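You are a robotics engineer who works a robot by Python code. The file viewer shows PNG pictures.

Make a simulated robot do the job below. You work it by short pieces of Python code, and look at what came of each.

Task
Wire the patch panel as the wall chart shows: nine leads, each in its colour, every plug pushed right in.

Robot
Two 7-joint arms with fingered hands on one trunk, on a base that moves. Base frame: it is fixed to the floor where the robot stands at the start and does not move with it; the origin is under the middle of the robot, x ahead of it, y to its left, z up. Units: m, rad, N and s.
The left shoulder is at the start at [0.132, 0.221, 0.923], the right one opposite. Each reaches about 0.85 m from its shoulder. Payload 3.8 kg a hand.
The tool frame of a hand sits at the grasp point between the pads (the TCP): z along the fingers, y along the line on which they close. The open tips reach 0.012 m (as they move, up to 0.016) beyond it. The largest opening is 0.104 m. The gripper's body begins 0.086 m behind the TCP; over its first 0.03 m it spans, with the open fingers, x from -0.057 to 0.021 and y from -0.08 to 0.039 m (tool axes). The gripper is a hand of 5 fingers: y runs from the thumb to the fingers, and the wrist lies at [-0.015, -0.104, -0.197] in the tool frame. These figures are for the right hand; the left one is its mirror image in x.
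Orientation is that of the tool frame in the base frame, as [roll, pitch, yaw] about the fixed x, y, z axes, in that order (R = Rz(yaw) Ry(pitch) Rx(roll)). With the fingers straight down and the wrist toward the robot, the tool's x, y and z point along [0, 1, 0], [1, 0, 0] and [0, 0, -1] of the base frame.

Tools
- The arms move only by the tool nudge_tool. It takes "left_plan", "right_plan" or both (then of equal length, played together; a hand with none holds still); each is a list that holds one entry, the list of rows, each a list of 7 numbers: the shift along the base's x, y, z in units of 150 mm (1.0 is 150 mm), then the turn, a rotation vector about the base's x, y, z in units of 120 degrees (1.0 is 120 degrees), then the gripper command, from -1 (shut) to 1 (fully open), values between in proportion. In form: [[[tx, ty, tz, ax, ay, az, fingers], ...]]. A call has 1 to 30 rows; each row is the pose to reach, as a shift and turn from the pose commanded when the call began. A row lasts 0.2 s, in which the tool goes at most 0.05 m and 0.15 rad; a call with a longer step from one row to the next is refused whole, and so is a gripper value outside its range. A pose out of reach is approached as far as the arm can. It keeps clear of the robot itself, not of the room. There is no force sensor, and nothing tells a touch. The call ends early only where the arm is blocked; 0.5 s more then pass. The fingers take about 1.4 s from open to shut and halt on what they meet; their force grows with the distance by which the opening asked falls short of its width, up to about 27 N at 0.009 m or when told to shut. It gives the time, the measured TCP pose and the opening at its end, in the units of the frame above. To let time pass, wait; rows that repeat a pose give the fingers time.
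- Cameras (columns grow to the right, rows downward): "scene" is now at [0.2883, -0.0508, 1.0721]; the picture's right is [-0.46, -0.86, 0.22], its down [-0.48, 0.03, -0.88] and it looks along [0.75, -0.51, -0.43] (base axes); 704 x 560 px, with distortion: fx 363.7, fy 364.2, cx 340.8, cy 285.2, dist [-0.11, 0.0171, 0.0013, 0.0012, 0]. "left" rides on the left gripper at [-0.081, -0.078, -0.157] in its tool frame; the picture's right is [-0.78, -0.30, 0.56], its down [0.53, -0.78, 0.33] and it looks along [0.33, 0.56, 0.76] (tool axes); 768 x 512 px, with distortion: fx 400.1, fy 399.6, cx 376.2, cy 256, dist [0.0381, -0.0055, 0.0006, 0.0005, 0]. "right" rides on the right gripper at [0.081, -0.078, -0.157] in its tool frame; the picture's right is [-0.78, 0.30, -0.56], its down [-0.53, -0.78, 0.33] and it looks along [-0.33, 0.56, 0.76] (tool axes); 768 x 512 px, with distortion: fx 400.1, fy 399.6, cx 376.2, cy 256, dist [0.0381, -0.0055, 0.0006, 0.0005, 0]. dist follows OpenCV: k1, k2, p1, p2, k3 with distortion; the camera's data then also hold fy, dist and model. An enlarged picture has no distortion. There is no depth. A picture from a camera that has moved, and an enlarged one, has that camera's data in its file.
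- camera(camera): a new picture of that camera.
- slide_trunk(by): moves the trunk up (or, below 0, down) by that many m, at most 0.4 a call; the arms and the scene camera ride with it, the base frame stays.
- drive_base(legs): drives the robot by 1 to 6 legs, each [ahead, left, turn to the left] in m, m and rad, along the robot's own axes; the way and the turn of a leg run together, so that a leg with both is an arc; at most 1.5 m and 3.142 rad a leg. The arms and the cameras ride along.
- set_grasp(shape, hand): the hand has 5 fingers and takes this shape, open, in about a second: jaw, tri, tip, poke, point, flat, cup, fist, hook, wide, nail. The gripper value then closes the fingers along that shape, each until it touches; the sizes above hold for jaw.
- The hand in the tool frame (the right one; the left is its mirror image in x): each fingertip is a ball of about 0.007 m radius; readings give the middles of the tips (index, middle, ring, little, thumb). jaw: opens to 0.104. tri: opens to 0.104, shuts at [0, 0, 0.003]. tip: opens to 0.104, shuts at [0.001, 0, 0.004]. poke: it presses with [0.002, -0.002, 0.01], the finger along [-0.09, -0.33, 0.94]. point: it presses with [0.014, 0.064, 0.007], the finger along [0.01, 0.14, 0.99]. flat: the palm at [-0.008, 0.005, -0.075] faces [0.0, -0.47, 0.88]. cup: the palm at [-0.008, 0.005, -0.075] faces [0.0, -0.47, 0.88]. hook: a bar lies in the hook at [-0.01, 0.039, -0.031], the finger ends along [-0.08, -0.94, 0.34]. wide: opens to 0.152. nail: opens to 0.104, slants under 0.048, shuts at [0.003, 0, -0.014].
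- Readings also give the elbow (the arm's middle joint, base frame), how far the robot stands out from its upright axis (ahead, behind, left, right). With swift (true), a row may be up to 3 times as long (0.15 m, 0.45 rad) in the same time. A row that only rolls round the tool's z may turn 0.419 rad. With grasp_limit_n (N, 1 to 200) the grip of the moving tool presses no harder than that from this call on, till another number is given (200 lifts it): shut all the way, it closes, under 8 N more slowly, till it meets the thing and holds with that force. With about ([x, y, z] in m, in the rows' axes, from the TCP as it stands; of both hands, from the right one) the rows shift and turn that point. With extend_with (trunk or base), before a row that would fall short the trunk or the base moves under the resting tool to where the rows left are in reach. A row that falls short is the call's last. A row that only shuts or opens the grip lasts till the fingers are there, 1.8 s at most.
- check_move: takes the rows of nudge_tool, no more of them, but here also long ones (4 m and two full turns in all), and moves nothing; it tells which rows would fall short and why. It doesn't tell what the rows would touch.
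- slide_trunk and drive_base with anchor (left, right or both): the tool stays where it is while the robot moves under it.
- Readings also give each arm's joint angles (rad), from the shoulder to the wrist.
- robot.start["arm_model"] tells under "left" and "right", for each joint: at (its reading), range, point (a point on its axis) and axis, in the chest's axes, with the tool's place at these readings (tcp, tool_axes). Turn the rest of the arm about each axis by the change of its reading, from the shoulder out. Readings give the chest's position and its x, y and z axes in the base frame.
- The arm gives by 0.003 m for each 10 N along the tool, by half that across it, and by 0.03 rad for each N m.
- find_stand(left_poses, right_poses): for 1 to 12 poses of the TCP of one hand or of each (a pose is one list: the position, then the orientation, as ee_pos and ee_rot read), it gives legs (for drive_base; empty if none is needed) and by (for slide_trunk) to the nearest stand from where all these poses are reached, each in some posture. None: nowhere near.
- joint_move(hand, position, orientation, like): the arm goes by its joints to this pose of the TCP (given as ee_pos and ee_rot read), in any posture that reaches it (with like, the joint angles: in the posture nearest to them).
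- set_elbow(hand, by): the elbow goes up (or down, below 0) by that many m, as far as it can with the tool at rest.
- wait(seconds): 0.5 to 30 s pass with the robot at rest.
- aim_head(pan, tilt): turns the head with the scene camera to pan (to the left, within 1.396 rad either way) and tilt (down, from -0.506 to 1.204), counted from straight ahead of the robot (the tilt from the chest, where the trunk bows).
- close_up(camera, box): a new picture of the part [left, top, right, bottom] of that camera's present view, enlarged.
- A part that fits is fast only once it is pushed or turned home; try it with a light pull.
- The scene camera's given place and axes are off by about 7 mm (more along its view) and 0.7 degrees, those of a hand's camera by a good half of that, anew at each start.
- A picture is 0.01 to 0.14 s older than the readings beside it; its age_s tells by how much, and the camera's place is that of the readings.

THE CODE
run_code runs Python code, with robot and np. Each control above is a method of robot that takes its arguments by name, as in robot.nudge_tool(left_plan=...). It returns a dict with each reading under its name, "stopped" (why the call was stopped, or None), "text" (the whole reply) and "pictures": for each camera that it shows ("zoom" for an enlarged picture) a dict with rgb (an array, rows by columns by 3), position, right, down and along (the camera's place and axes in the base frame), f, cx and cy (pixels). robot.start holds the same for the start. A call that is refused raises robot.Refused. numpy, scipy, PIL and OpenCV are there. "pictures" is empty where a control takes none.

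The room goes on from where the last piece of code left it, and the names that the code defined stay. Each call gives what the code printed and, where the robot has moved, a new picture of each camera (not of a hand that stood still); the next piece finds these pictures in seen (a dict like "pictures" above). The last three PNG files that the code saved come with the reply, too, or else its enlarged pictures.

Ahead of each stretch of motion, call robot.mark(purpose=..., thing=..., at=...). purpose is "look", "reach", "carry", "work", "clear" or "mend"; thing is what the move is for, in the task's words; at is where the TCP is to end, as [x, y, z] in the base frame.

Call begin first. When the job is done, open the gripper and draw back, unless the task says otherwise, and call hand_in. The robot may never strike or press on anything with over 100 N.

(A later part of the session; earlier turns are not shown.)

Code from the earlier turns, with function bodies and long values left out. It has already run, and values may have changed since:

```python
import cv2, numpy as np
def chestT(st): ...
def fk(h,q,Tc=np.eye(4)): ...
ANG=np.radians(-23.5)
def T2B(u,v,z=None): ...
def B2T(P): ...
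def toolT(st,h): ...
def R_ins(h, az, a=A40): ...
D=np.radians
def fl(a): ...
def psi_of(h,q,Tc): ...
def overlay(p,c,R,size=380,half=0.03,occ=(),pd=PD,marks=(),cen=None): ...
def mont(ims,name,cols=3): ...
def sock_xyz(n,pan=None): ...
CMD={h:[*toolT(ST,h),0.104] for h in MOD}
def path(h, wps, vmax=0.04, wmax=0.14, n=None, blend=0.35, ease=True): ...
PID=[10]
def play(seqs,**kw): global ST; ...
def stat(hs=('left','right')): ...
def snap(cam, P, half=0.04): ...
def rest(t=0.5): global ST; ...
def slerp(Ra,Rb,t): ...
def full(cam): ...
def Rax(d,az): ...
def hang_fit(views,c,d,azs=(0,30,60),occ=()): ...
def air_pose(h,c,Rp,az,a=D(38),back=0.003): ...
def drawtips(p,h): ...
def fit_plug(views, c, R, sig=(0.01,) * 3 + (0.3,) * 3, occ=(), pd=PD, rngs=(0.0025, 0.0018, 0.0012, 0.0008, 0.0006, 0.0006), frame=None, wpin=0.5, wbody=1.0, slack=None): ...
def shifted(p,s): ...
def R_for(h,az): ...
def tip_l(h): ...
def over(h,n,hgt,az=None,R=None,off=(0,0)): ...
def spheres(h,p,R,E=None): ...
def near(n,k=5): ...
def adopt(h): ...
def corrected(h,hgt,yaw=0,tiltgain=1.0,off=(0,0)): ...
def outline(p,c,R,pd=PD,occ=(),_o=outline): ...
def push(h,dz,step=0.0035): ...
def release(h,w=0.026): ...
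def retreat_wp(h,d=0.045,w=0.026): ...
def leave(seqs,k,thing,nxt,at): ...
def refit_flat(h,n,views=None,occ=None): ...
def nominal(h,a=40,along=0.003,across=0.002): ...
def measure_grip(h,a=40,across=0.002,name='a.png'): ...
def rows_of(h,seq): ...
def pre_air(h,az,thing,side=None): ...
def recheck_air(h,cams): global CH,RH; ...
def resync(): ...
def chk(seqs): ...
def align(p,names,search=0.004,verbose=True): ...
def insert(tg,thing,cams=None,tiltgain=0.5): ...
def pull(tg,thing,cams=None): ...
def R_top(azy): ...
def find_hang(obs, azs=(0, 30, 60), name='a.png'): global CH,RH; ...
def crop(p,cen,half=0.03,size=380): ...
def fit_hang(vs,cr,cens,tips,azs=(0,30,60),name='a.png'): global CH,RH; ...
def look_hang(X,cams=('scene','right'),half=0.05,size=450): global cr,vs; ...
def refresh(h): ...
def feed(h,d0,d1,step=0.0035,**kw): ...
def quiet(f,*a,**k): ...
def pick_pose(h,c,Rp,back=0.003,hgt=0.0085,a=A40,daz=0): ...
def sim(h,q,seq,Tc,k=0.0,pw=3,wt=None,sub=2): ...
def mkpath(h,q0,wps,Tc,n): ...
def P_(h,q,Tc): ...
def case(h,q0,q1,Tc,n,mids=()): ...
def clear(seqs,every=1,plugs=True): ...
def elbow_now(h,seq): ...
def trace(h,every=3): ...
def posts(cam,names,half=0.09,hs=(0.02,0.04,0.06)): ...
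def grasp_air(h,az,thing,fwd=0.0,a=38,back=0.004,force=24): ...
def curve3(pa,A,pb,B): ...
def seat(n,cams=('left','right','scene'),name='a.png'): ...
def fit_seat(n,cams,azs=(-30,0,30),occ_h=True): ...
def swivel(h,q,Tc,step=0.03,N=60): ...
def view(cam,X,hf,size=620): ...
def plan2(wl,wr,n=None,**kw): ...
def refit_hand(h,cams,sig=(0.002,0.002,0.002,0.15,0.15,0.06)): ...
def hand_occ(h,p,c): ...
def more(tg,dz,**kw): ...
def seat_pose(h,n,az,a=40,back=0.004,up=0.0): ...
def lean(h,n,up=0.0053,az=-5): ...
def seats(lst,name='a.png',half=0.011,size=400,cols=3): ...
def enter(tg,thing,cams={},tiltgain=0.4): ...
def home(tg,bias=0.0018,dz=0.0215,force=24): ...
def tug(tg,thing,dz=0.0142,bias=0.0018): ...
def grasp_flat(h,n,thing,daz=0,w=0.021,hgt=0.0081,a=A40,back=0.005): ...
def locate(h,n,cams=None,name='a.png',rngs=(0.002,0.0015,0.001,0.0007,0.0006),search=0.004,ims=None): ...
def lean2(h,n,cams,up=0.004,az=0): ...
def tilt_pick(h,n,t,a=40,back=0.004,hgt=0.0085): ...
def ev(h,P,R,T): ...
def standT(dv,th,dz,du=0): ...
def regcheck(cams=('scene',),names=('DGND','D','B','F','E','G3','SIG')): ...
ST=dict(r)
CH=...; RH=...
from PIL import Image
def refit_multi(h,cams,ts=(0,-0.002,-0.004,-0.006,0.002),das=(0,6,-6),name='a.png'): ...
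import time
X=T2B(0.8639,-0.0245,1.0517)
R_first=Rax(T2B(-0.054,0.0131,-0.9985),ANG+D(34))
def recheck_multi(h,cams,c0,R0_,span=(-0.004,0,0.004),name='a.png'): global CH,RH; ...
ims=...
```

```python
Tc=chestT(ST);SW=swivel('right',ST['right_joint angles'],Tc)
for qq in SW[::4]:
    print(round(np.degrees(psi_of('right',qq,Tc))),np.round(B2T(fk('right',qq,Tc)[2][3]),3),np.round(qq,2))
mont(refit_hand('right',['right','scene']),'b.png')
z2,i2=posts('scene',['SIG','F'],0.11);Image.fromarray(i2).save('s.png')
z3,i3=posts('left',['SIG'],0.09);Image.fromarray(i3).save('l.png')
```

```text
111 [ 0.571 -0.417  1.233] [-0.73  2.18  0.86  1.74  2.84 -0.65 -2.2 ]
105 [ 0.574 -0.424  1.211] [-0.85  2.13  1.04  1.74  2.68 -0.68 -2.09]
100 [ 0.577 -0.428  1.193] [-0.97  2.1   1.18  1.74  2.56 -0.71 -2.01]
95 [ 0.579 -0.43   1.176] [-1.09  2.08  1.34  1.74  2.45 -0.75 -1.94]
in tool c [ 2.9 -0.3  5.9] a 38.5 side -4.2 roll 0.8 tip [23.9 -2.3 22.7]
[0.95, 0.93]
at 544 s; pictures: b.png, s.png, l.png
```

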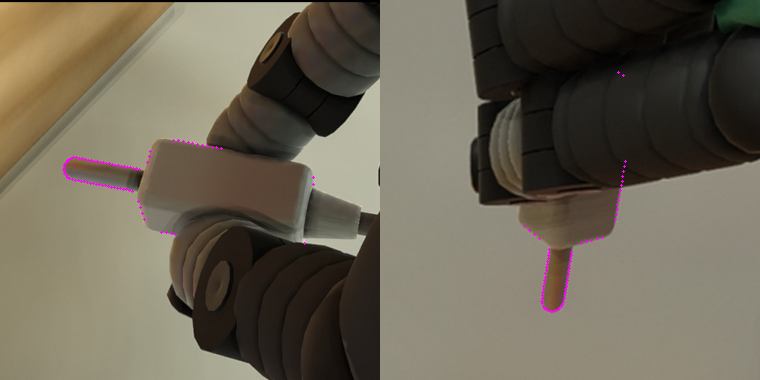

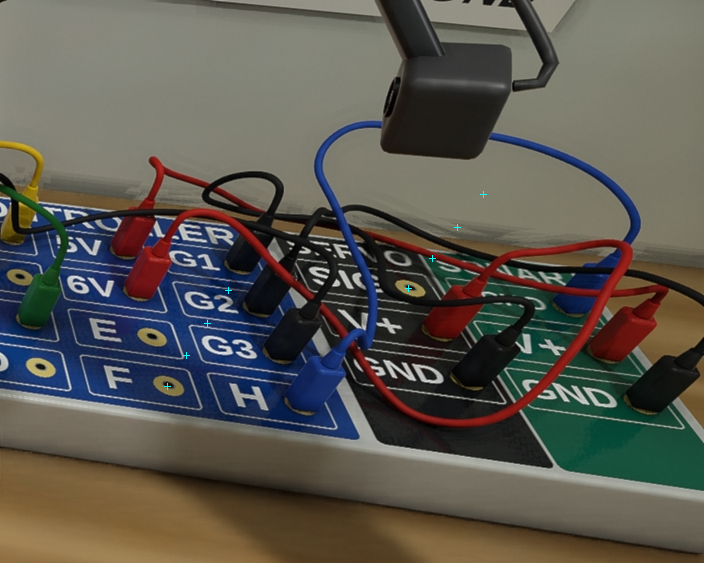

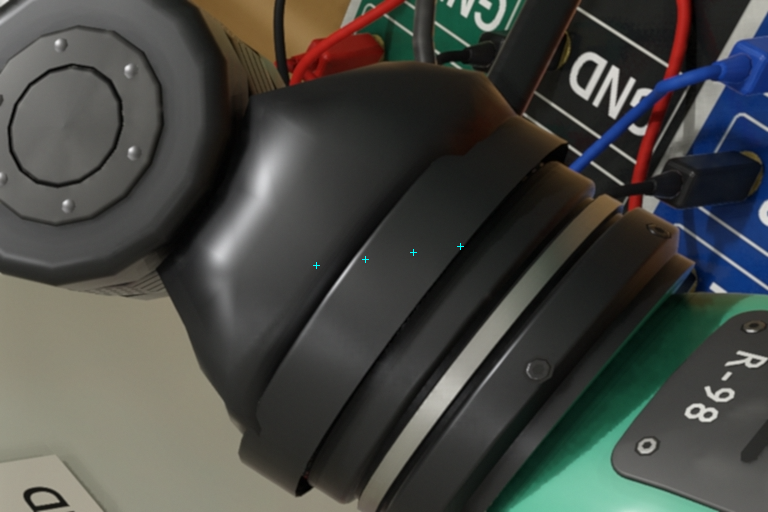

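```python
refit_multi('left',['left'],ts=(0,-0.002,-0.004,-0.006),das=(0,))
Rr=R_for('right',-3);Rl=R_ins('left',ANG+D(-12));pr,Rr0,_=CMD['right'];pl,Rl0,_=CMD['left']
for via in ((0.84,-0.17,1.07),(0.83,-0.2,1.09),(0.85,-0.2,1.06)):
    wr=[(T2B(*via),slerp(Rr0,Rr,0.75),0.0),(T2B(0.90,-0.31,1.04),Rr,0.0),over('right','SIG',0.09,R=Rr,off=(-0.022,0))+(0.025,),over('right','SIG',0.005,R=Rr)+(0.025,),over('right','SIG',-0.022,R=Rr)+(0.025,)]
    s=path('right',wr);clear({'right':s});trace('right',3)
    print([np.round(q[:3],2).tolist() for q in clear.Q['right'][::3]])
```

```text
in tool c [-5.2 -3.2  7.4] a 38.2 side -1.3 roll -1.9 tip [-26.4  -3.9  24.1]
[0.82]
clear: [('r:margin', 0.0, 14, 5), ('r:panel', 0.01, 17, 'th1'), ('r:p:NV+', 0.014, 17, 'th2'), ('r:p:SGND', 0.013, 17, 'palm'), ('r:p:G2', 0.025, 17, 'idx2'), ('r:p:NGND', 0.011, 17, 'th2'), ('r:p:SV+', 0.011, 16, 'th1')]
right [(98, [0.5, -0.49, 1.19]), (79, [0.45, -0.51, 1.11]), (76, [0.45, -0.51, 1.09]), (92, [0.46, -0.51, 1.14]), (108, [0.5, -0.49, 1.16]), (107, [0.51, -0.49, 1.14])] [-1.15  1.77  0.98  1.27  2.86 -0.63 -2.6 ]
[[-0.76, 2.07, 0.95], [-0.26, 1.65, 0.59], [-0.22, 1.42, 0.6], [-0.16, 1.45, 0.49], [-0.29, 1.69, 0.32], [-0.84, 1.77, 0.65]]
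clear: [('r:margin', 0.0, 14, 5), ('r:panel', 0.01, 17, 'th1'), ('r:p:NV+', 0.014, 17, 'th2'), ('r:p:SGND', 0.013, 17, 'palm'), ('r:p:G2', 0.025, 17, 'idx2'), ('r:p:NGND', 0.011, 17, 'th2'), ('r:p:SV+', 0.011, 16, 'th1')]
right [(96, [0.5, -0.49, 1.19]), (76, [0.44, -0.51, 1.1]), (77, [0.44, -0.51, 1.1]), (90, [0.46, -0.51, 1.13]), (107, [0.49, -0.49, 1.16]), (107, [0.51, -0.49, 1.14])] [-1.15  1.77  0.97  1.27  2.86 -0.63 -2.6 ]
[[-0.76, 2.07, 0.96], [-0.34, 1.65, 0.71], [-0.28, 1.41, 0.71], [-0.26, 1.46, 0.57], [-0.34, 1.67, 0.4], [-0.83, 1.77, 0.65]]
clear: [('r:margin', 0.0, 13, 5), ('r:panel', 0.01, 16, 'th1'), ('r:p:NV+', 0.014, 16, 'th2'), ('r:p:SGND', 0.013, 16, 'palm'), ('r:p:G2', 0.025, 16, 'idx2'), ('r:p:NGND', 0.011, 16, 'th2'), ('r:p:SV+', 0.011, 15, 'th1')]
right [(102, [0.53, -0.46, 1.2]), (82, [0.45, -0.51, 1.12]), (78, [0.44, -0.51, 1.1]), (89, [0.46, -0.51, 1.13]), (107, [0.49, -0.49, 1.16]), (107, [0.51, -0.49, 1.14])] [-1.15  1.77  0.97  1.27  2.86 -0.63 -2.6 ]
[[-0.77, 2.07, 0.96], [-0.39, 1.65, 0.69], [-0.33, 1.43, 0.69], [-0.29, 1.5, 0.55], [-0.48, 1.7, 0.46], [-1.05, 1.78, 0.83]]
at 544 s; pictures: a.png
```

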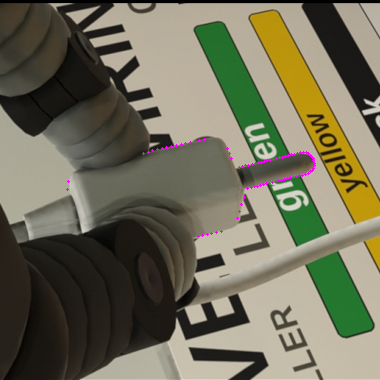

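```python
Rl=R_for('left',-12)
wr=[(T2B(0.85,-0.18,1.065),slerp(Rr0,Rr,0.75),0.0,0.032),(T2B(0.90,-0.33,1.03),Rr,0.0,0.032)]
wl=[(T2B(0.835,-0.05,1.22),slerp(Rl0,Rl,0.5),0.0),(T2B(0.85,-0.11,1.03),Rl,0.0)]
S=plan2(wl,wr);trace('right',2);trace('left',2)
print([np.round(q,2).tolist() for q in clear.Q['right'][::2]])
q=clear.Q['right'][-1]
for qq in swivel('right',q,Tc)[::4]:
    print(round(np.degrees(psi_of('right',qq,Tc))),np.round(B2T(fk('right',qq,Tc)[2][3]),3),np.round(qq,2))
```

```text
clear: []
rows 11 span [0.28, 0.22, 0.18, 0.18, 0.2, 0.23] ok True
right [(105, [0.56, -0.43, 1.21]), (100, [0.51, -0.48, 1.2]), (90, [0.47, -0.5, 1.16]), (81, [0.45, -0.51, 1.11]), (76, [0.44, -0.51, 1.09]), (75, [0.44, -0.51, 1.08])] [-0.26  1.37  0.64  1.8   1.96 -0.82 -1.64]
left [(80, [0.53, 0.27, 1.27]), (80, [0.54, 0.3, 1.23]), (80, [0.54, 0.32, 1.2]), (81, [0.55, 0.32, 1.17]), (81, [0.55, 0.31, 1.13]), (80, [0.56, 0.3, 1.11])] [ 1.64  0.22 -1.39  1.55  1.32 -0.67 -0.93]
[[-0.78, 2.09, 0.97, 1.78, 2.66, -0.65, -2.05], [-0.55, 1.88, 0.79, 1.95, 2.4, -0.57, -1.78], [-0.34, 1.65, 0.65, 2.05, 2.04, -0.62, -1.46], [-0.3, 1.48, 0.65, 2.02, 1.91, -0.73, -1.44], [-0.28, 1.4, 0.65, 1.91, 1.93, -0.79, -1.55], [-0.26, 1.37, 0.64, 1.8, 1.96, -0.82, -1.64]]
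86 [ 0.431 -0.515  1.125] [-1.14  1.46  1.4   1.8   2.16 -0.69 -1.74]
84 [ 0.432 -0.515  1.119] [-0.97  1.45  1.24  1.8   2.13 -0.71 -1.72]
83 [ 0.432 -0.514  1.113] [-0.79  1.45  1.08  1.8   2.1  -0.73 -1.71]
81 [ 0.433 -0.514  1.106] [-0.62  1.43  0.92  1.8   2.06 -0.75 -1.69]
78 [ 0.435 -0.512  1.096] [-0.44  1.41  0.77  1.8   2.02 -0.78 -1.67]
74 [ 0.438 -0.509  1.079] [-0.22  1.36  0.6   1.8   1.94 -0.83 -1.63]
68 [ 0.442 -0.503  1.059] [-0.05  1.29  0.49  1.8   1.86 -0.9  -1.6 ]
61 [ 0.45  -0.493  1.032] [ 0.1   1.19  0.43  1.8   1.75 -0.99 -1.58]
51 [ 0.461 -0.477  1.003] [ 0.22  1.07  0.41  1.8   1.64 -1.11 -1.56]
42 [ 0.475 -0.454  0.975] [ 0.33  0.94  0.41  1.8   1.52 -1.24 -1.56]
31 [ 0.491 -0.427  0.952] [ 0.42  0.81  0.44  1.8   1.41 -1.37 -1.57]
21 [ 0.51  -0.397  0.934] [ 0.51  0.68  0.48  1.8   1.29 -1.49 -1.6 ]
11 [ 0.529 -0.364  0.923] [ 0.6   0.55  0.53  1.8   1.17 -1.62 -1.65]
1 [ 0.547 -0.33   0.919] [ 0.68  0.43  0.59  1.8   1.05 -1.73 -1.7 ]
-9 [ 0.566 -0.297  0.922] [ 0.77  0.32  0.66  1.8   0.92 -1.84 -1.77]
-18 [ 0.582 -0.266  0.93 ] [ 0.86  0.21  0.73  1.8   0.78 -1.93 -1.86]
-27 [ 0.597 -0.237  0.943] [ 0.95  0.12  0.8   1.8   0.64 -2.01 -1.95]
at 544 s; pictures: scene
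```

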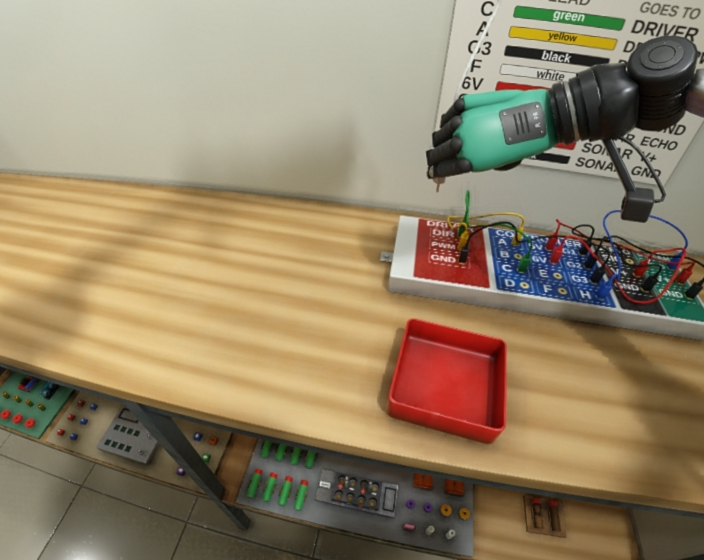

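```python
wr[-1]=(T2B(0.90,-0.335,1.035),Rr,0.0,0.032)
S=plan2(wl,wr)
if plan2.ok:
    robot.mark(purpose='carry',thing='white lead to F and SERVO SIG',at=fl(S['right'][-1][0]))
    play(S);rest();stat()
    ims=refit_hand('right',['right','scene','left'])+refit_hand('left',['left','right','scene']);mont(ims,'a.png')
```

```text
clear: []
rows 11 span [0.28, 0.22, 0.18, 0.18, 0.2, 0.23] ok True
left tcp [ 0.8505 -0.1112  1.0284] err [-0.  -1.3 -1.6] [ 3. -3. -1.] gap 0.0074 tips [-0.0011, 0.0082, 0.0034] [-0.0017, -0.0127, 0.0033] q [ 1.67  0.23 -1.43  1.55  1.34 -0.65 -0.91] E [0.553 0.301 1.121]
right tcp [ 0.8986 -0.3334  1.0325] err [-0.7  2.  -2.5] [3. 1. 1.] gap 0.0076 tips [0.0008, 0.0085, 0.0041] [0.0007, -0.0127, 0.0018] q [-0.28  1.37  0.66  1.79  1.97 -0.83 -1.65] E [ 0.435 -0.512  1.084]
in tool c [ 1.4 -0.8  5.8] a 38.3 side -3.4 roll 1.2 tip [22.5 -2.5 22.5]
[0.97, 0.86, 0.96]
in tool c [-3.4 -2.7  8. ] a 37.8 side 1.7 roll -0.6 tip [-24.7  -1.9  24.6]
[0.95, 0.58, 0.63]
at 547 s; pictures: scene, right, left, a.png
```

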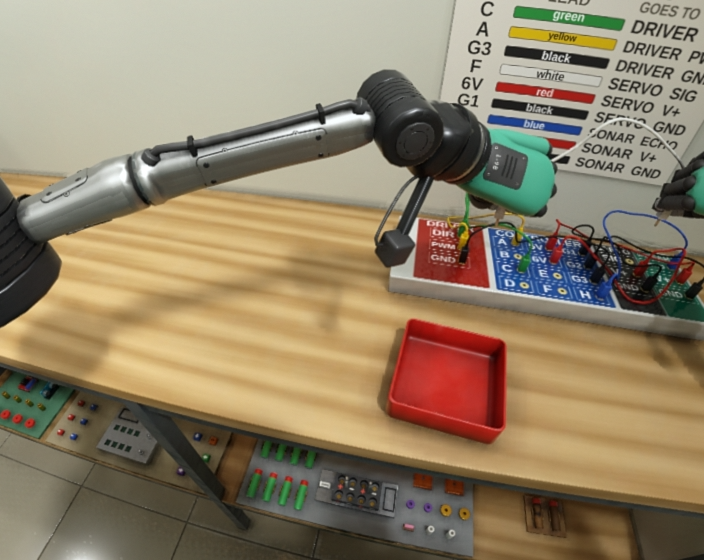

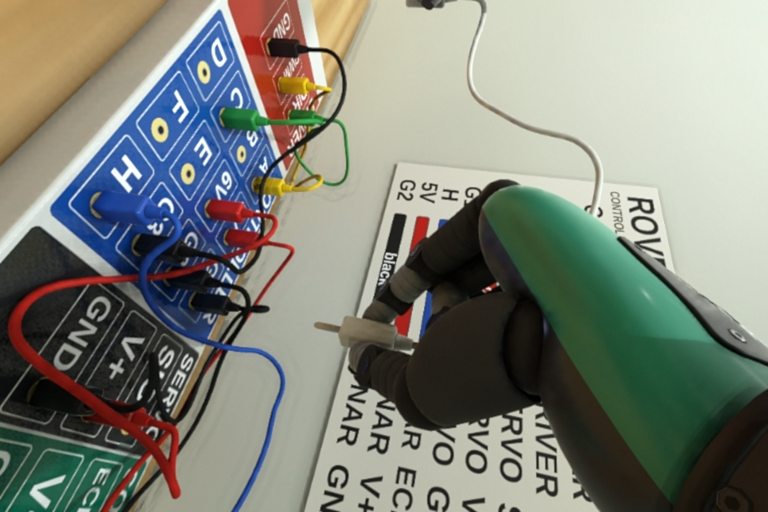

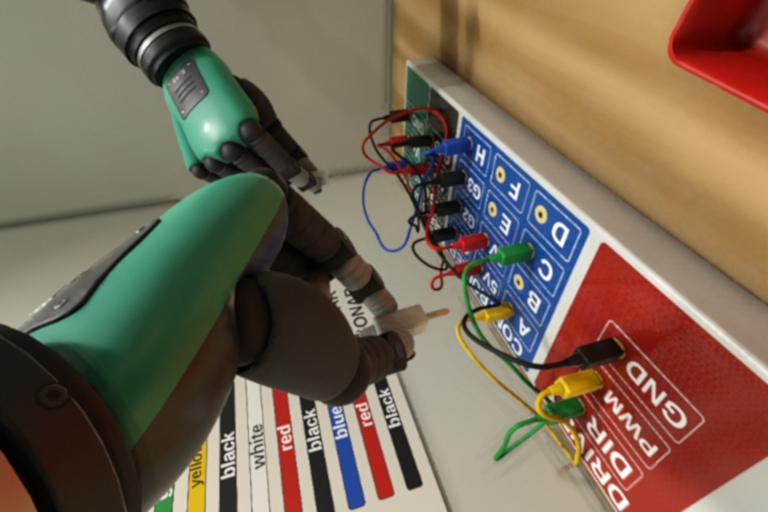

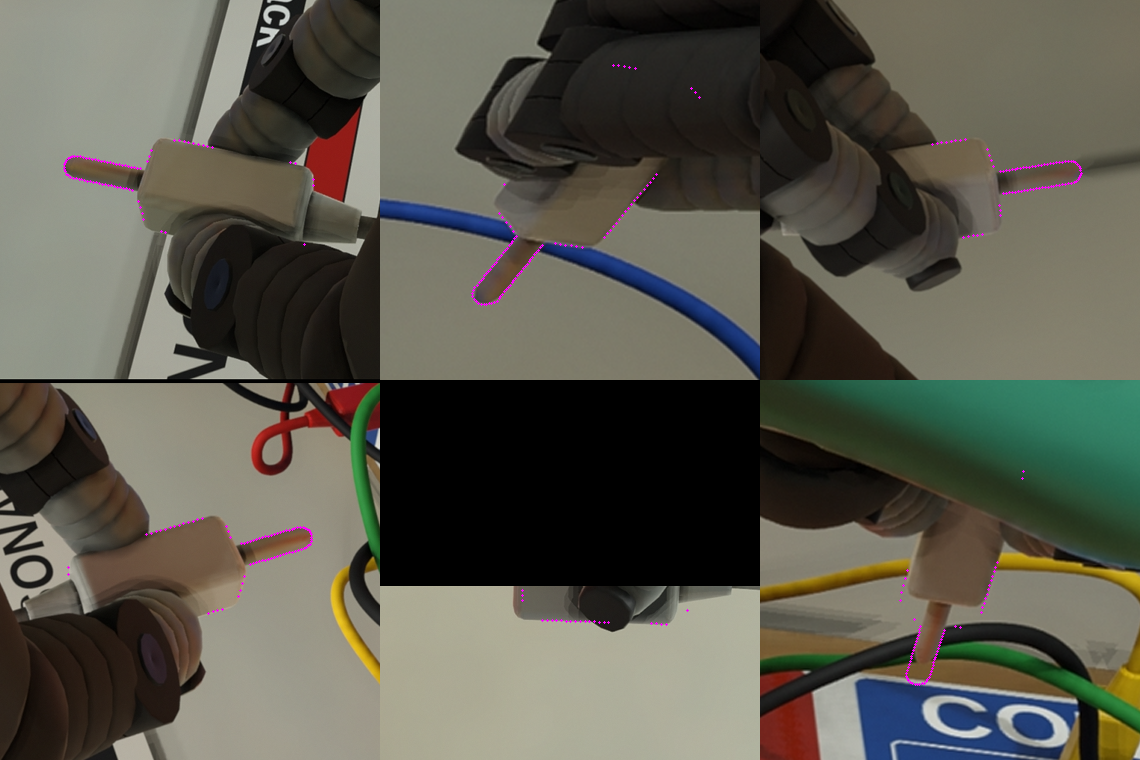

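```python
z1,i1=posts('right',['SIG'],0.085,hs=(0.02,0.04,0.06,0.08));z2,i2=posts('scene',['SIG'],0.085,hs=(0.02,0.04,0.06,0.08));z3,i3=posts('left',['SIG'],0.075,hs=(0.02,0.04,0.06,0.08))
Image.fromarray(i1).save('r.png');Image.fromarray(i2).save('s.png');Image.fromarray(i3).save('l.png')
```

```text
at 547 s; pictures: r.png, s.png, l.png
```

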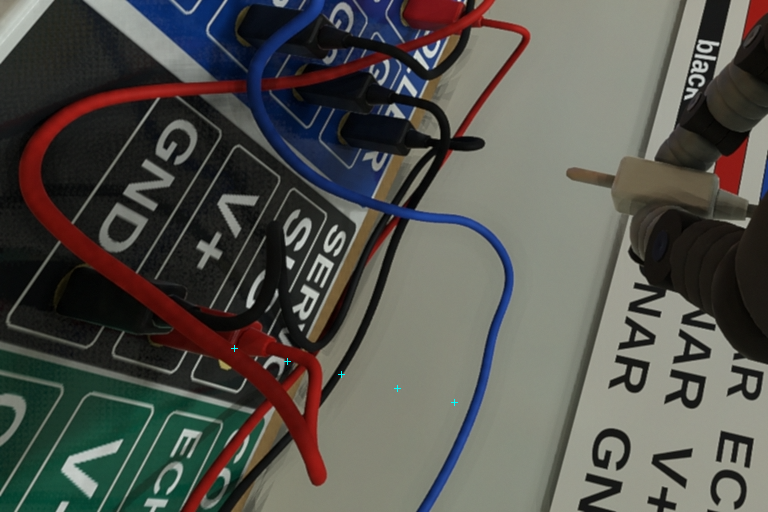

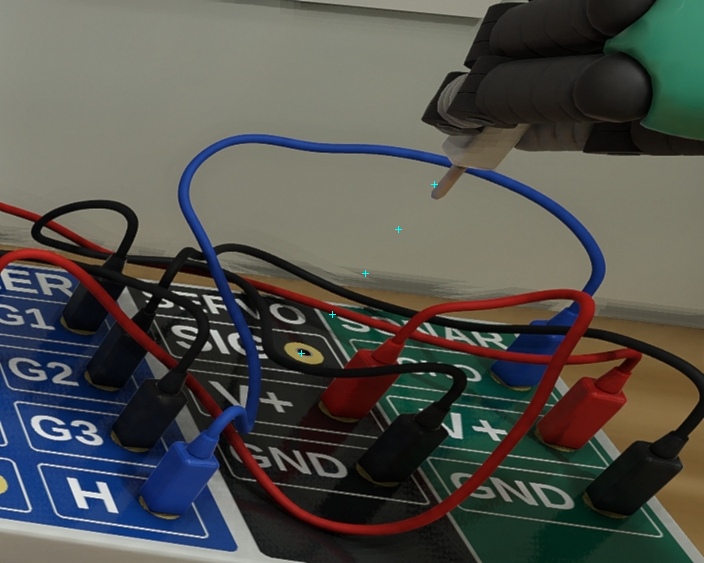

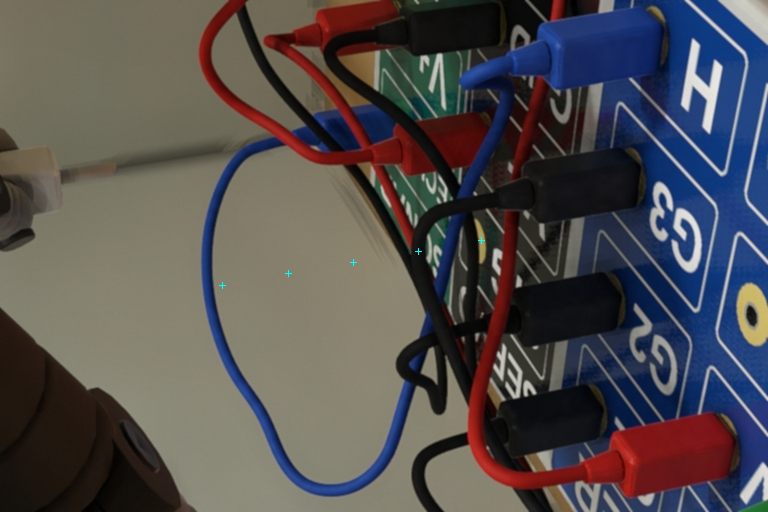

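```python
print('SIG',B2T(sock_xyz('SIG')))
print('blue');curve3(z2,[(252,410),(245,330),(215,270),(185,200),(200,160),(250,138),(350,148),(440,160),(520,190),(580,230)],z3,[(470,80),(505,90),(490,150),(460,210),(435,300),(400,410),(380,465),(330,490),(285,460),(255,405),(215,320),(207,250),(225,175),(270,142),(320,130)])
print('black SGND');curve3(z2,[(460,380),(420,367),(350,372),(300,368),(270,345),(258,300),(230,272),(180,260)],z1,[(185,305),(230,322),(265,295),(272,230),(282,290),(300,335),(320,345),(350,290),(380,225),(440,150)])
print('red 5V');curve3(z2,[(260,284),(330,310),(400,335),(470,352),(560,358)],z1,[(470,120),(410,210),(375,255),(330,320),(295,375),(240,440),(190,510),(150,570),(130,620)])
print('black G2');curve3(z2,[(240,247),(300,268),(380,303),(460,325)],z1,[(445,150),(410,200),(380,280),(340,370),(290,435),(230,505),(180,570)])
print('red SV+');curve3(z2,[(410,325),(450,305),(520,298),(585,297),(570,345),(510,450),(430,520),(340,528)],z1,[(280,350),(312,365),(312,420),(320,478),(300,425),(250,370),(160,305),(60,230),(30,170),(70,115),(160,90)]);
```

```text
SIG [ 0.9767 -0.3868  0.8849]
blue
[ 0.903 -0.331  0.024] 0.1
[ 0.942 -0.338  0.031] 0.2
[ 0.966 -0.331  0.04 ] 0.1
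[ 0.995 -0.323  0.052] 0.1
[ 1.007 -0.327  0.063] 0.1
[ 1.002 -0.336  0.077] 0.2
[ 0.999 -0.368  0.079] 0.1
[ 0.995 -0.396  0.08 ] 0.1
[ 0.988 -0.422  0.075] 0.0
[ 0.985 -0.448  0.064] 0.2
black SGND
[ 0.891 -0.374  0.057] 0.0
[ 0.906 -0.372  0.05 ] 0.1
[ 0.924 -0.367  0.033] 2.0
[ 0.94  -0.362  0.021] 1.8
[ 0.961 -0.363  0.012] 0.1
[ 1.002 -0.376  0.006] 0.0
[ 0.999 -0.358  0.018] 0.8
[ 0.969 -0.319  0.041] 0.0
red 5V
[ 0.99  -0.365  0.021] 0.1
[ 0.998 -0.401  0.007] 0.0
[ 0.99  -0.424  0.006] 0.0
[ 1.001 -0.461 -0.006] 0.0
[ 0.957 -0.454  0.024] 1.3
black G2
[ 1.03  -0.375  0.011] 0.9
[ 1.018 -0.393  0.013] 0.0
[ 1.009 -0.424  0.006] 0.0
[ 0.978 -0.431  0.021] 0.0
red SV+
[ 0.942 -0.387  0.042] 0.0
[ 0.944 -0.395  0.052] 0.0
[ 0.937 -0.409  0.062] 0.0
[ 0.917 -0.409  0.076] 1.8
[ 0.898 -0.4    0.071] 0.1
[ 0.871 -0.387  0.045] 0.2
[ 0.86  -0.374  0.021] 0.0
[ 0.879 -0.367 -0.005] 0.0
at 547 s; pictures: none, as the robot has not moved
```

```python
robot.mark(purpose='carry',thing='white lead to F and SERVO SIG',at=fl(over('right','SIG',0.006,-3)[0]))
r=robot.set_elbow(hand='right',by=-0.085);print(r['stopped']);ST=dict(r);PID[0]+=1;stat()
Rr=R_for('right',-3);Rl=R_for('left',-12)
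wr=[over('right','SIG',0.095,R=Rr,off=(-0.014,0.004))+(0.025,),over('right','SIG',0.04,R=Rr,off=(-0.005,0))+(0.02,),over('right','SIG',0.008,R=Rr)+(0.012,)]
wl=[over('left','F',0.05,R=Rl,off=(-0.005,0.03))+(0.025,)]
S=plan2(wl,wr);trace('right',2);trace('left',2)
```

```text
None
left tcp [ 0.8501 -0.1114  1.0289] err [-0.4 -1.3 -1.1] [ 3. -3. -1.] gap 0.0074 tips [-0.0011, 0.0082, 0.0034] [-0.0017, -0.0127, 0.0033] q [ 1.67  0.22 -1.43  1.55  1.34 -0.64 -0.91] E [0.554 0.301 1.12 ]
right tcp [ 0.8983 -0.3337  1.0327] err [-1.1  1.9 -2.3] [3. 1. 1.] gap 0.0075 tips [0.0008, 0.0085, 0.0041] [0.0007, -0.0127, 0.0018] q [ 0.23  1.06  0.42  1.79  1.64 -1.13 -1.57] E [ 0.461 -0.475  1.003]
clear: [('r:p:SV+', 0.013, 9, 'th1')]
rows 10 span [0.23, 0.25, 0.24, 0.23, 0.21] ok True
right [(51, [0.48, -0.47, 1.01]), (50, [0.5, -0.47, 1.01]), (49, [0.5, -0.46, 1.0]), (48, [0.5, -0.45, 0.99]), (48, [0.5, -0.45, 0.99])] [ 0.49  0.96  0.11  1.32  1.67 -1.08 -1.99]
left [(82, [0.56, 0.29, 1.12]), (82, [0.57, 0.26, 1.11]), (82, [0.57, 0.24, 1.11]), (82, [0.57, 0.21, 1.1]), (81, [0.57, 0.19, 1.1])] [ 1.6  -0.14 -1.5   1.2   1.16 -0.59 -0.86]
at 548 s; pictures: scene
```

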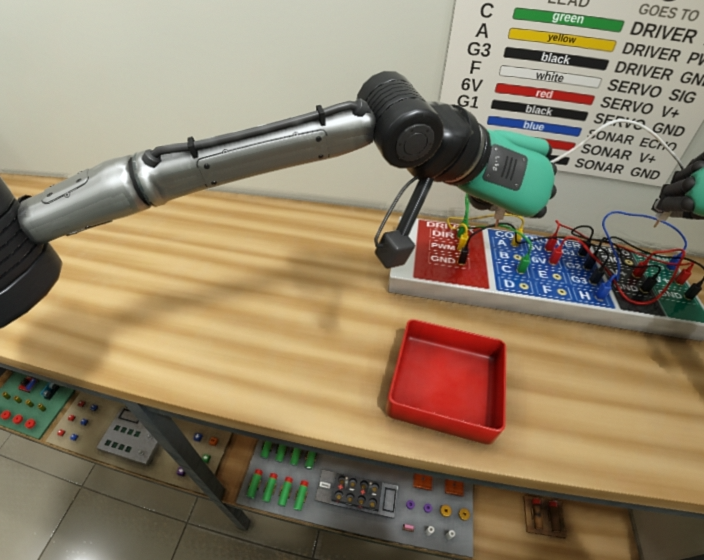

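```python
X=sock_xyz('SIG')+[0,0,0.004]
for hg,off in ((0.05,(-0.005,0.03)),(0.05,(0,0.0)),(0.07,(-0.005,0.03)),(0.03,(0,0)),(0.006,(0,0))):
    P,R,_=over('left','F',hg,R=Rl,off=off);C=P+R@np.array([-0.081,-0.078,-0.157]);d=B2T(X-C);C=B2T(C)
    print(hg,off,np.round(C,3),[np.round(C+d*(v-C[1])/d[1]-[0,0,0.885],3).tolist() for v in (-0.303,-0.335,-0.363)])
```

```text
0.05 (-0.005, 0.03) [ 0.708 -0.106  1.004] [[0.897, -0.303, 0.038], [0.927, -0.335, 0.025], [0.954, -0.363, 0.014]]
0.05 (0, 0.0) [ 0.713 -0.136  1.004] [[0.889, -0.303, 0.042], [0.922, -0.335, 0.028], [0.952, -0.363, 0.015]]
0.07 (-0.005, 0.03) [ 0.708 -0.106  1.024] [[0.897, -0.303, 0.044], [0.927, -0.335, 0.029], [0.954, -0.363, 0.015]]
0.03 (0, 0) [ 0.713 -0.136  0.984] [[0.889, -0.303, 0.036], [0.922, -0.335, 0.024], [0.952, -0.363, 0.013]]
0.006 (0, 0) [ 0.713 -0.136  0.96 ] [[0.889, -0.303, 0.028], [0.922, -0.335, 0.019], [0.952, -0.363, 0.011]]
at 548 s; pictures: none, as the robot has not moved
```

```python
wl=[over('left','F',0.045,R=Rl)+(0.025,)]
S=plan2(wl,wr)
if plan2.ok:
    robot.mark(purpose='carry',thing='white lead to F and SERVO SIG',at=fl(S['right'][-1][0]))
    play(S);rest();stat()
    quiet(locate,'right','SIG',cams=('right','left','scene'))
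    seats([('right','SIG'),('left','SIG'),('scene','SIG')],'b.png',half=0.04,size=500)
```

```text
clear: [('l:margin', 0.139, 9, 2), ('r:p:SV+', 0.013, 9, 'th1')]
rows 10 span [0.23, 0.24, 0.23, 0.21, 0.18] ok True
left tcp [ 0.8658 -0.247   0.964 ] err [-1.   0.5 -0.4] [-0. -1.  0.] gap 0.0066 tips [-0.0019, 0.0083, 0.0041] [-0.0016, -0.0133, 0.0032] q [ 1.61 -0.26 -1.52  1.05  1.21 -0.56 -0.89] E [0.568 0.161 1.099]
right tcp [ 0.973  -0.3853  0.9235] err [ 0.4  0.7 -1.1] [3. 4. 3.] gap 0.0074 tips [0.0008, 0.0085, 0.0041] [0.0, -0.0112, 0.0017] q [ 0.5   0.96  0.11  1.31  1.67 -1.08 -1.99] E [ 0.503 -0.444  0.986]
right SIG tip-socket mm [-1.52  0.12  7.31] tilt deg [-0.2 -2.1] inl [0.86, 0.79] moved [-1.4  0.3  0.5]
at 551 s; pictures: scene, right, left, a.png, b.png
```

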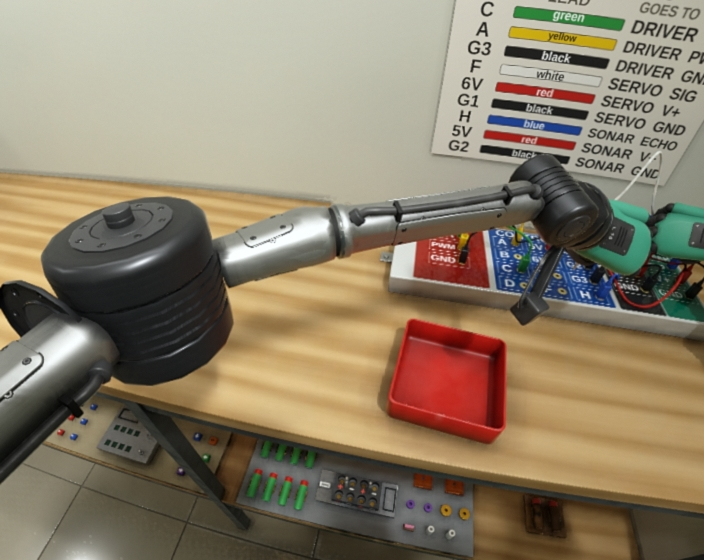

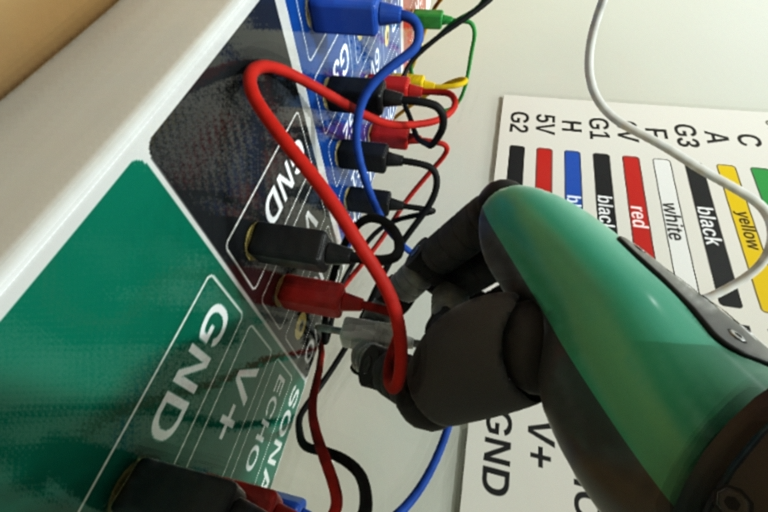

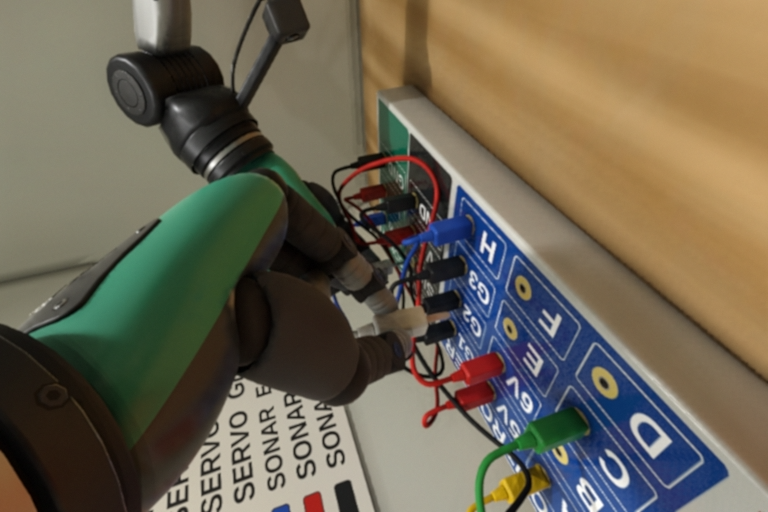

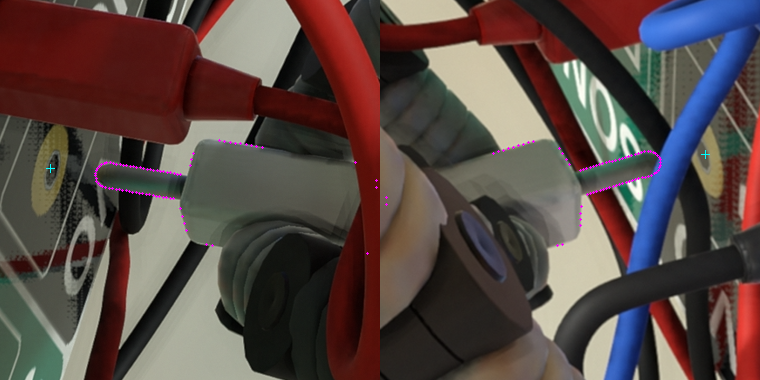

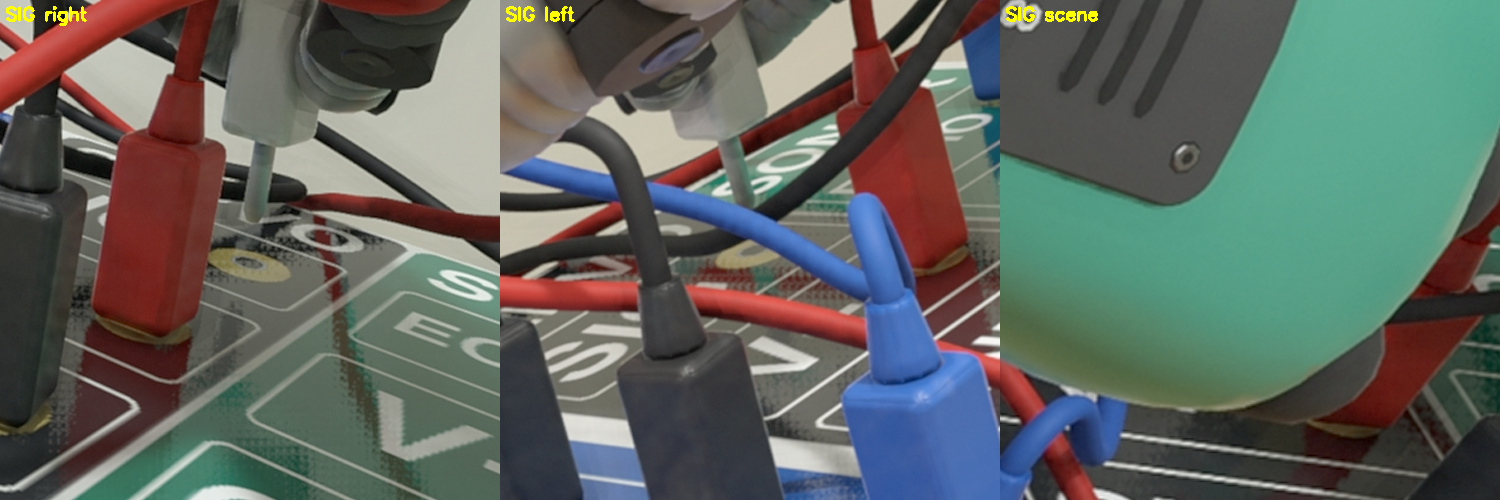

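```python
TG={'right':'SIG'};CM={'right':('right','left')}
if quiet(enter,TG,'white plug in SERVO SIG',CM,tiltgain=0.6): home(TG)
```

```text
right SIG tip-socket mm [ 1.77  0.63 -3.49] tilt deg [4.7 1. ] inl [0.88, 0.54] moved [-1.1  0.5  0.7]
ENTERED
right tcp [ 0.9738 -0.3866  0.8996] err [-1.1  2.4  9.3] [ 0. -9.  1.] gap 0.0058 tips [0.0018, 0.0112, 0.0046] [-0.0027, -0.0101, 0.0026] q [ 0.48  0.91  0.12  1.26  1.69 -1.07 -2.07] E [ 0.501 -0.434  0.974]
at 554 s; pictures: scene, right, a.png, b.png
```

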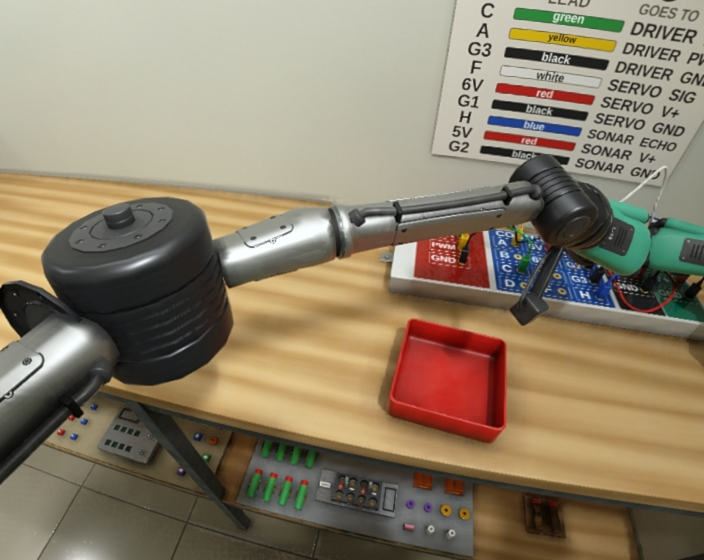

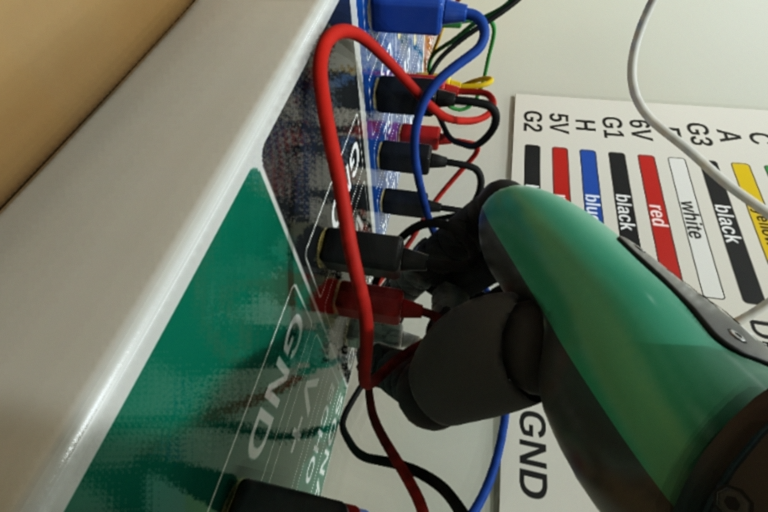

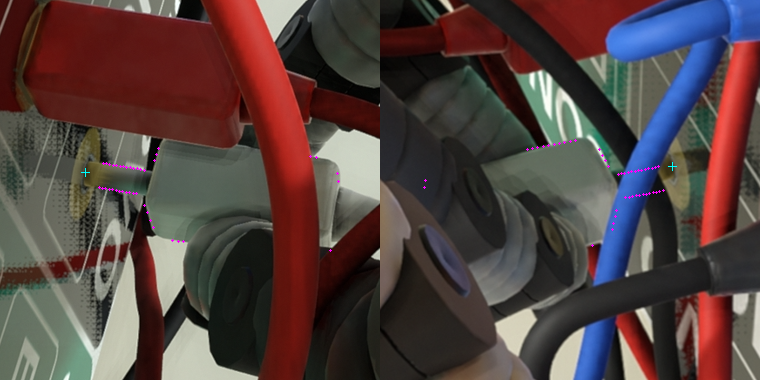

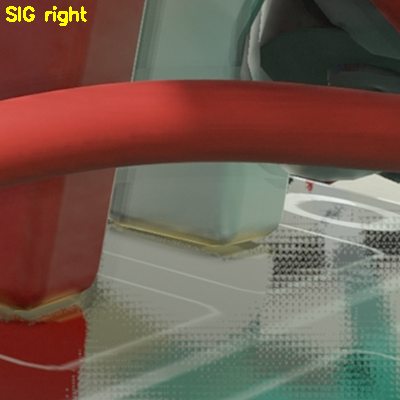

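```python
seats([('right','SIG'),('left','SIG'),('right','SV+'),('right','SGND'),('right','G1'),('right','G3')],'a.png')
```

```text
at 554 s; pictures: a.png
```

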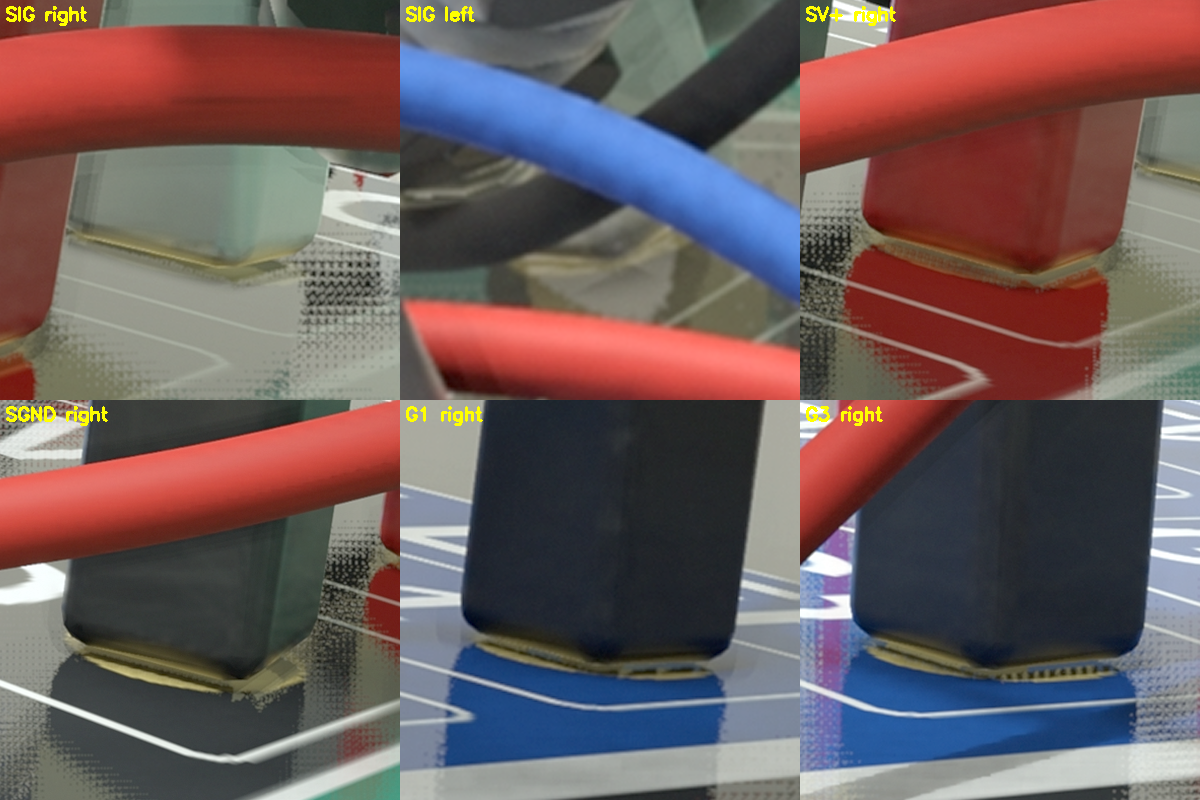

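```python
tug(TG,'white plug in SERVO SIG',dz=0.0122)
mont([view('right',toolT(ST,'right')[0]+T2B(-0.02,0,0.01),0.06)],'b.png')
```

```text
right tcp [ 0.9743 -0.3856  0.9023] err [-0.8  1.9 -0.2] [2. 0. 3.] gap 0.0053 tips [0.001, 0.0086, 0.0037] [-0.0007, -0.0108, 0.0018] q [ 0.48  0.92  0.12  1.27  1.69 -1.08 -2.05] E [ 0.501 -0.436  0.975]
at 555 s; pictures: scene, a.png, b.png
```

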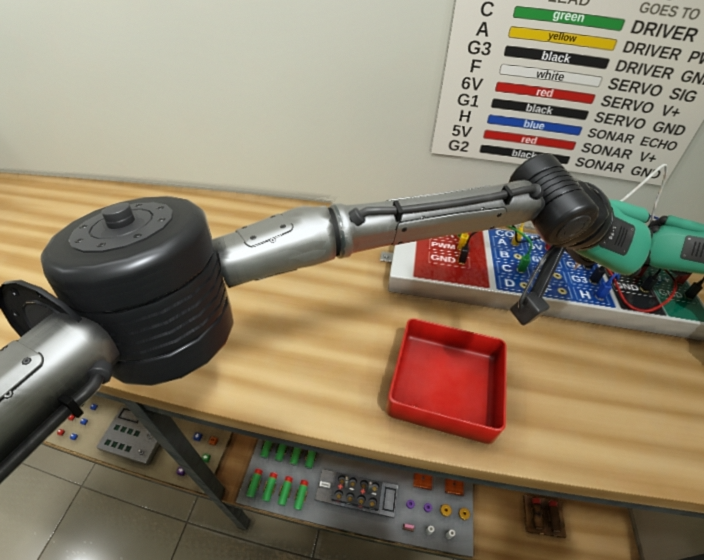

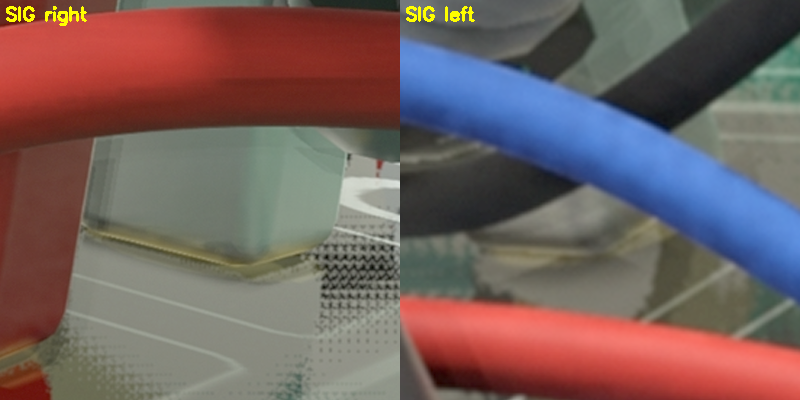

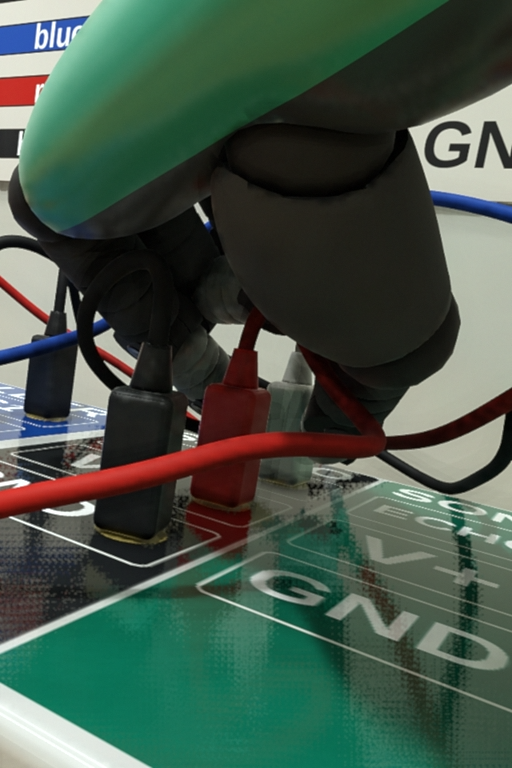

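```python
mont(refit_hand('left',['left']),'a.png')
pr,Rr0,_=CMD['right'];Rl=R_for('left',-12)
wr=[(pr+T2B(-0.008,0,0.035),Rr0,0.024,0.014),(pr+T2B(-0.035,-0.004,0.088),Rr0,0.026,0.022),(T2B(0.875,-0.40,1.01),R_ins('right',ANG+D(2)),0.03,0.025)]
wl=[over('left','F',0.006,R=Rl)+(0.012,)]
old=list(CMD['right']);CMD['right'][2]=0.024
S=plan2(wl,wr);trace('left',2);trace('right',2);CMD['right']=old
s=path('left',[wl[0],over('left','F',-0.024,R=Rl)+(0.004,)]);clear({'left':s});trace('left',3)
```

```text
in tool c [-3.6 -4.4  8. ] a 40.2 side 0.2 roll -3.7 tip [-24.2  -4.3  25.5]
[0.9]
clear: [('l:margin', 0.116, 9, 2), ('l:p:H', 0.023, 9, 'idx1'), ('r:panel', 0.022, 0, 'th1'), ('r:p:NV+', 0.017, 0, 'th2'), ('r:p:SGND', 0.02, 0, 'th2'), ('r:p:NGND', 0.015, 0, 'th2'), ('r:p:SV+', 0.011, 0, 'th1'), ('r:p:SIG', 0.012, 0, 'idx1')]
rows 10 span [0.18, 0.17, 0.17, 0.17, 0.17] ok True
left [(82, [0.57, 0.16, 1.1]), (81, [0.57, 0.16, 1.09]), (80, [0.56, 0.16, 1.09]), (79, [0.56, 0.15, 1.08]), (78, [0.56, 0.15, 1.08])] [ 1.52 -0.29 -1.51  0.98  1.23 -0.54 -0.98]
right [(46, [0.5, -0.44, 0.98]), (47, [0.49, -0.45, 0.99]), (48, [0.48, -0.46, 1.0]), (49, [0.46, -0.47, 1.0]), (47, [0.45, -0.48, 1.0])] [ 0.13  1.04  0.59  1.66  1.72 -1.33 -1.82]
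clear: [('l:margin', 0.105, 11, 2), ('l:panel', 0.012, 11, 'th1'), ('l:tray', 0.02, 11, 'cam'), ('l:p:H', 0.019, 8, 'idx1')]
left [(80, [0.56, 0.15, 1.08]), (79, [0.56, 0.15, 1.07]), (78, [0.56, 0.15, 1.07]), (77, [0.56, 0.15, 1.06])] [ 1.46 -0.3  -1.53  0.94  1.21 -0.49 -1.01]
at 555 s; pictures: scene, a.png
```

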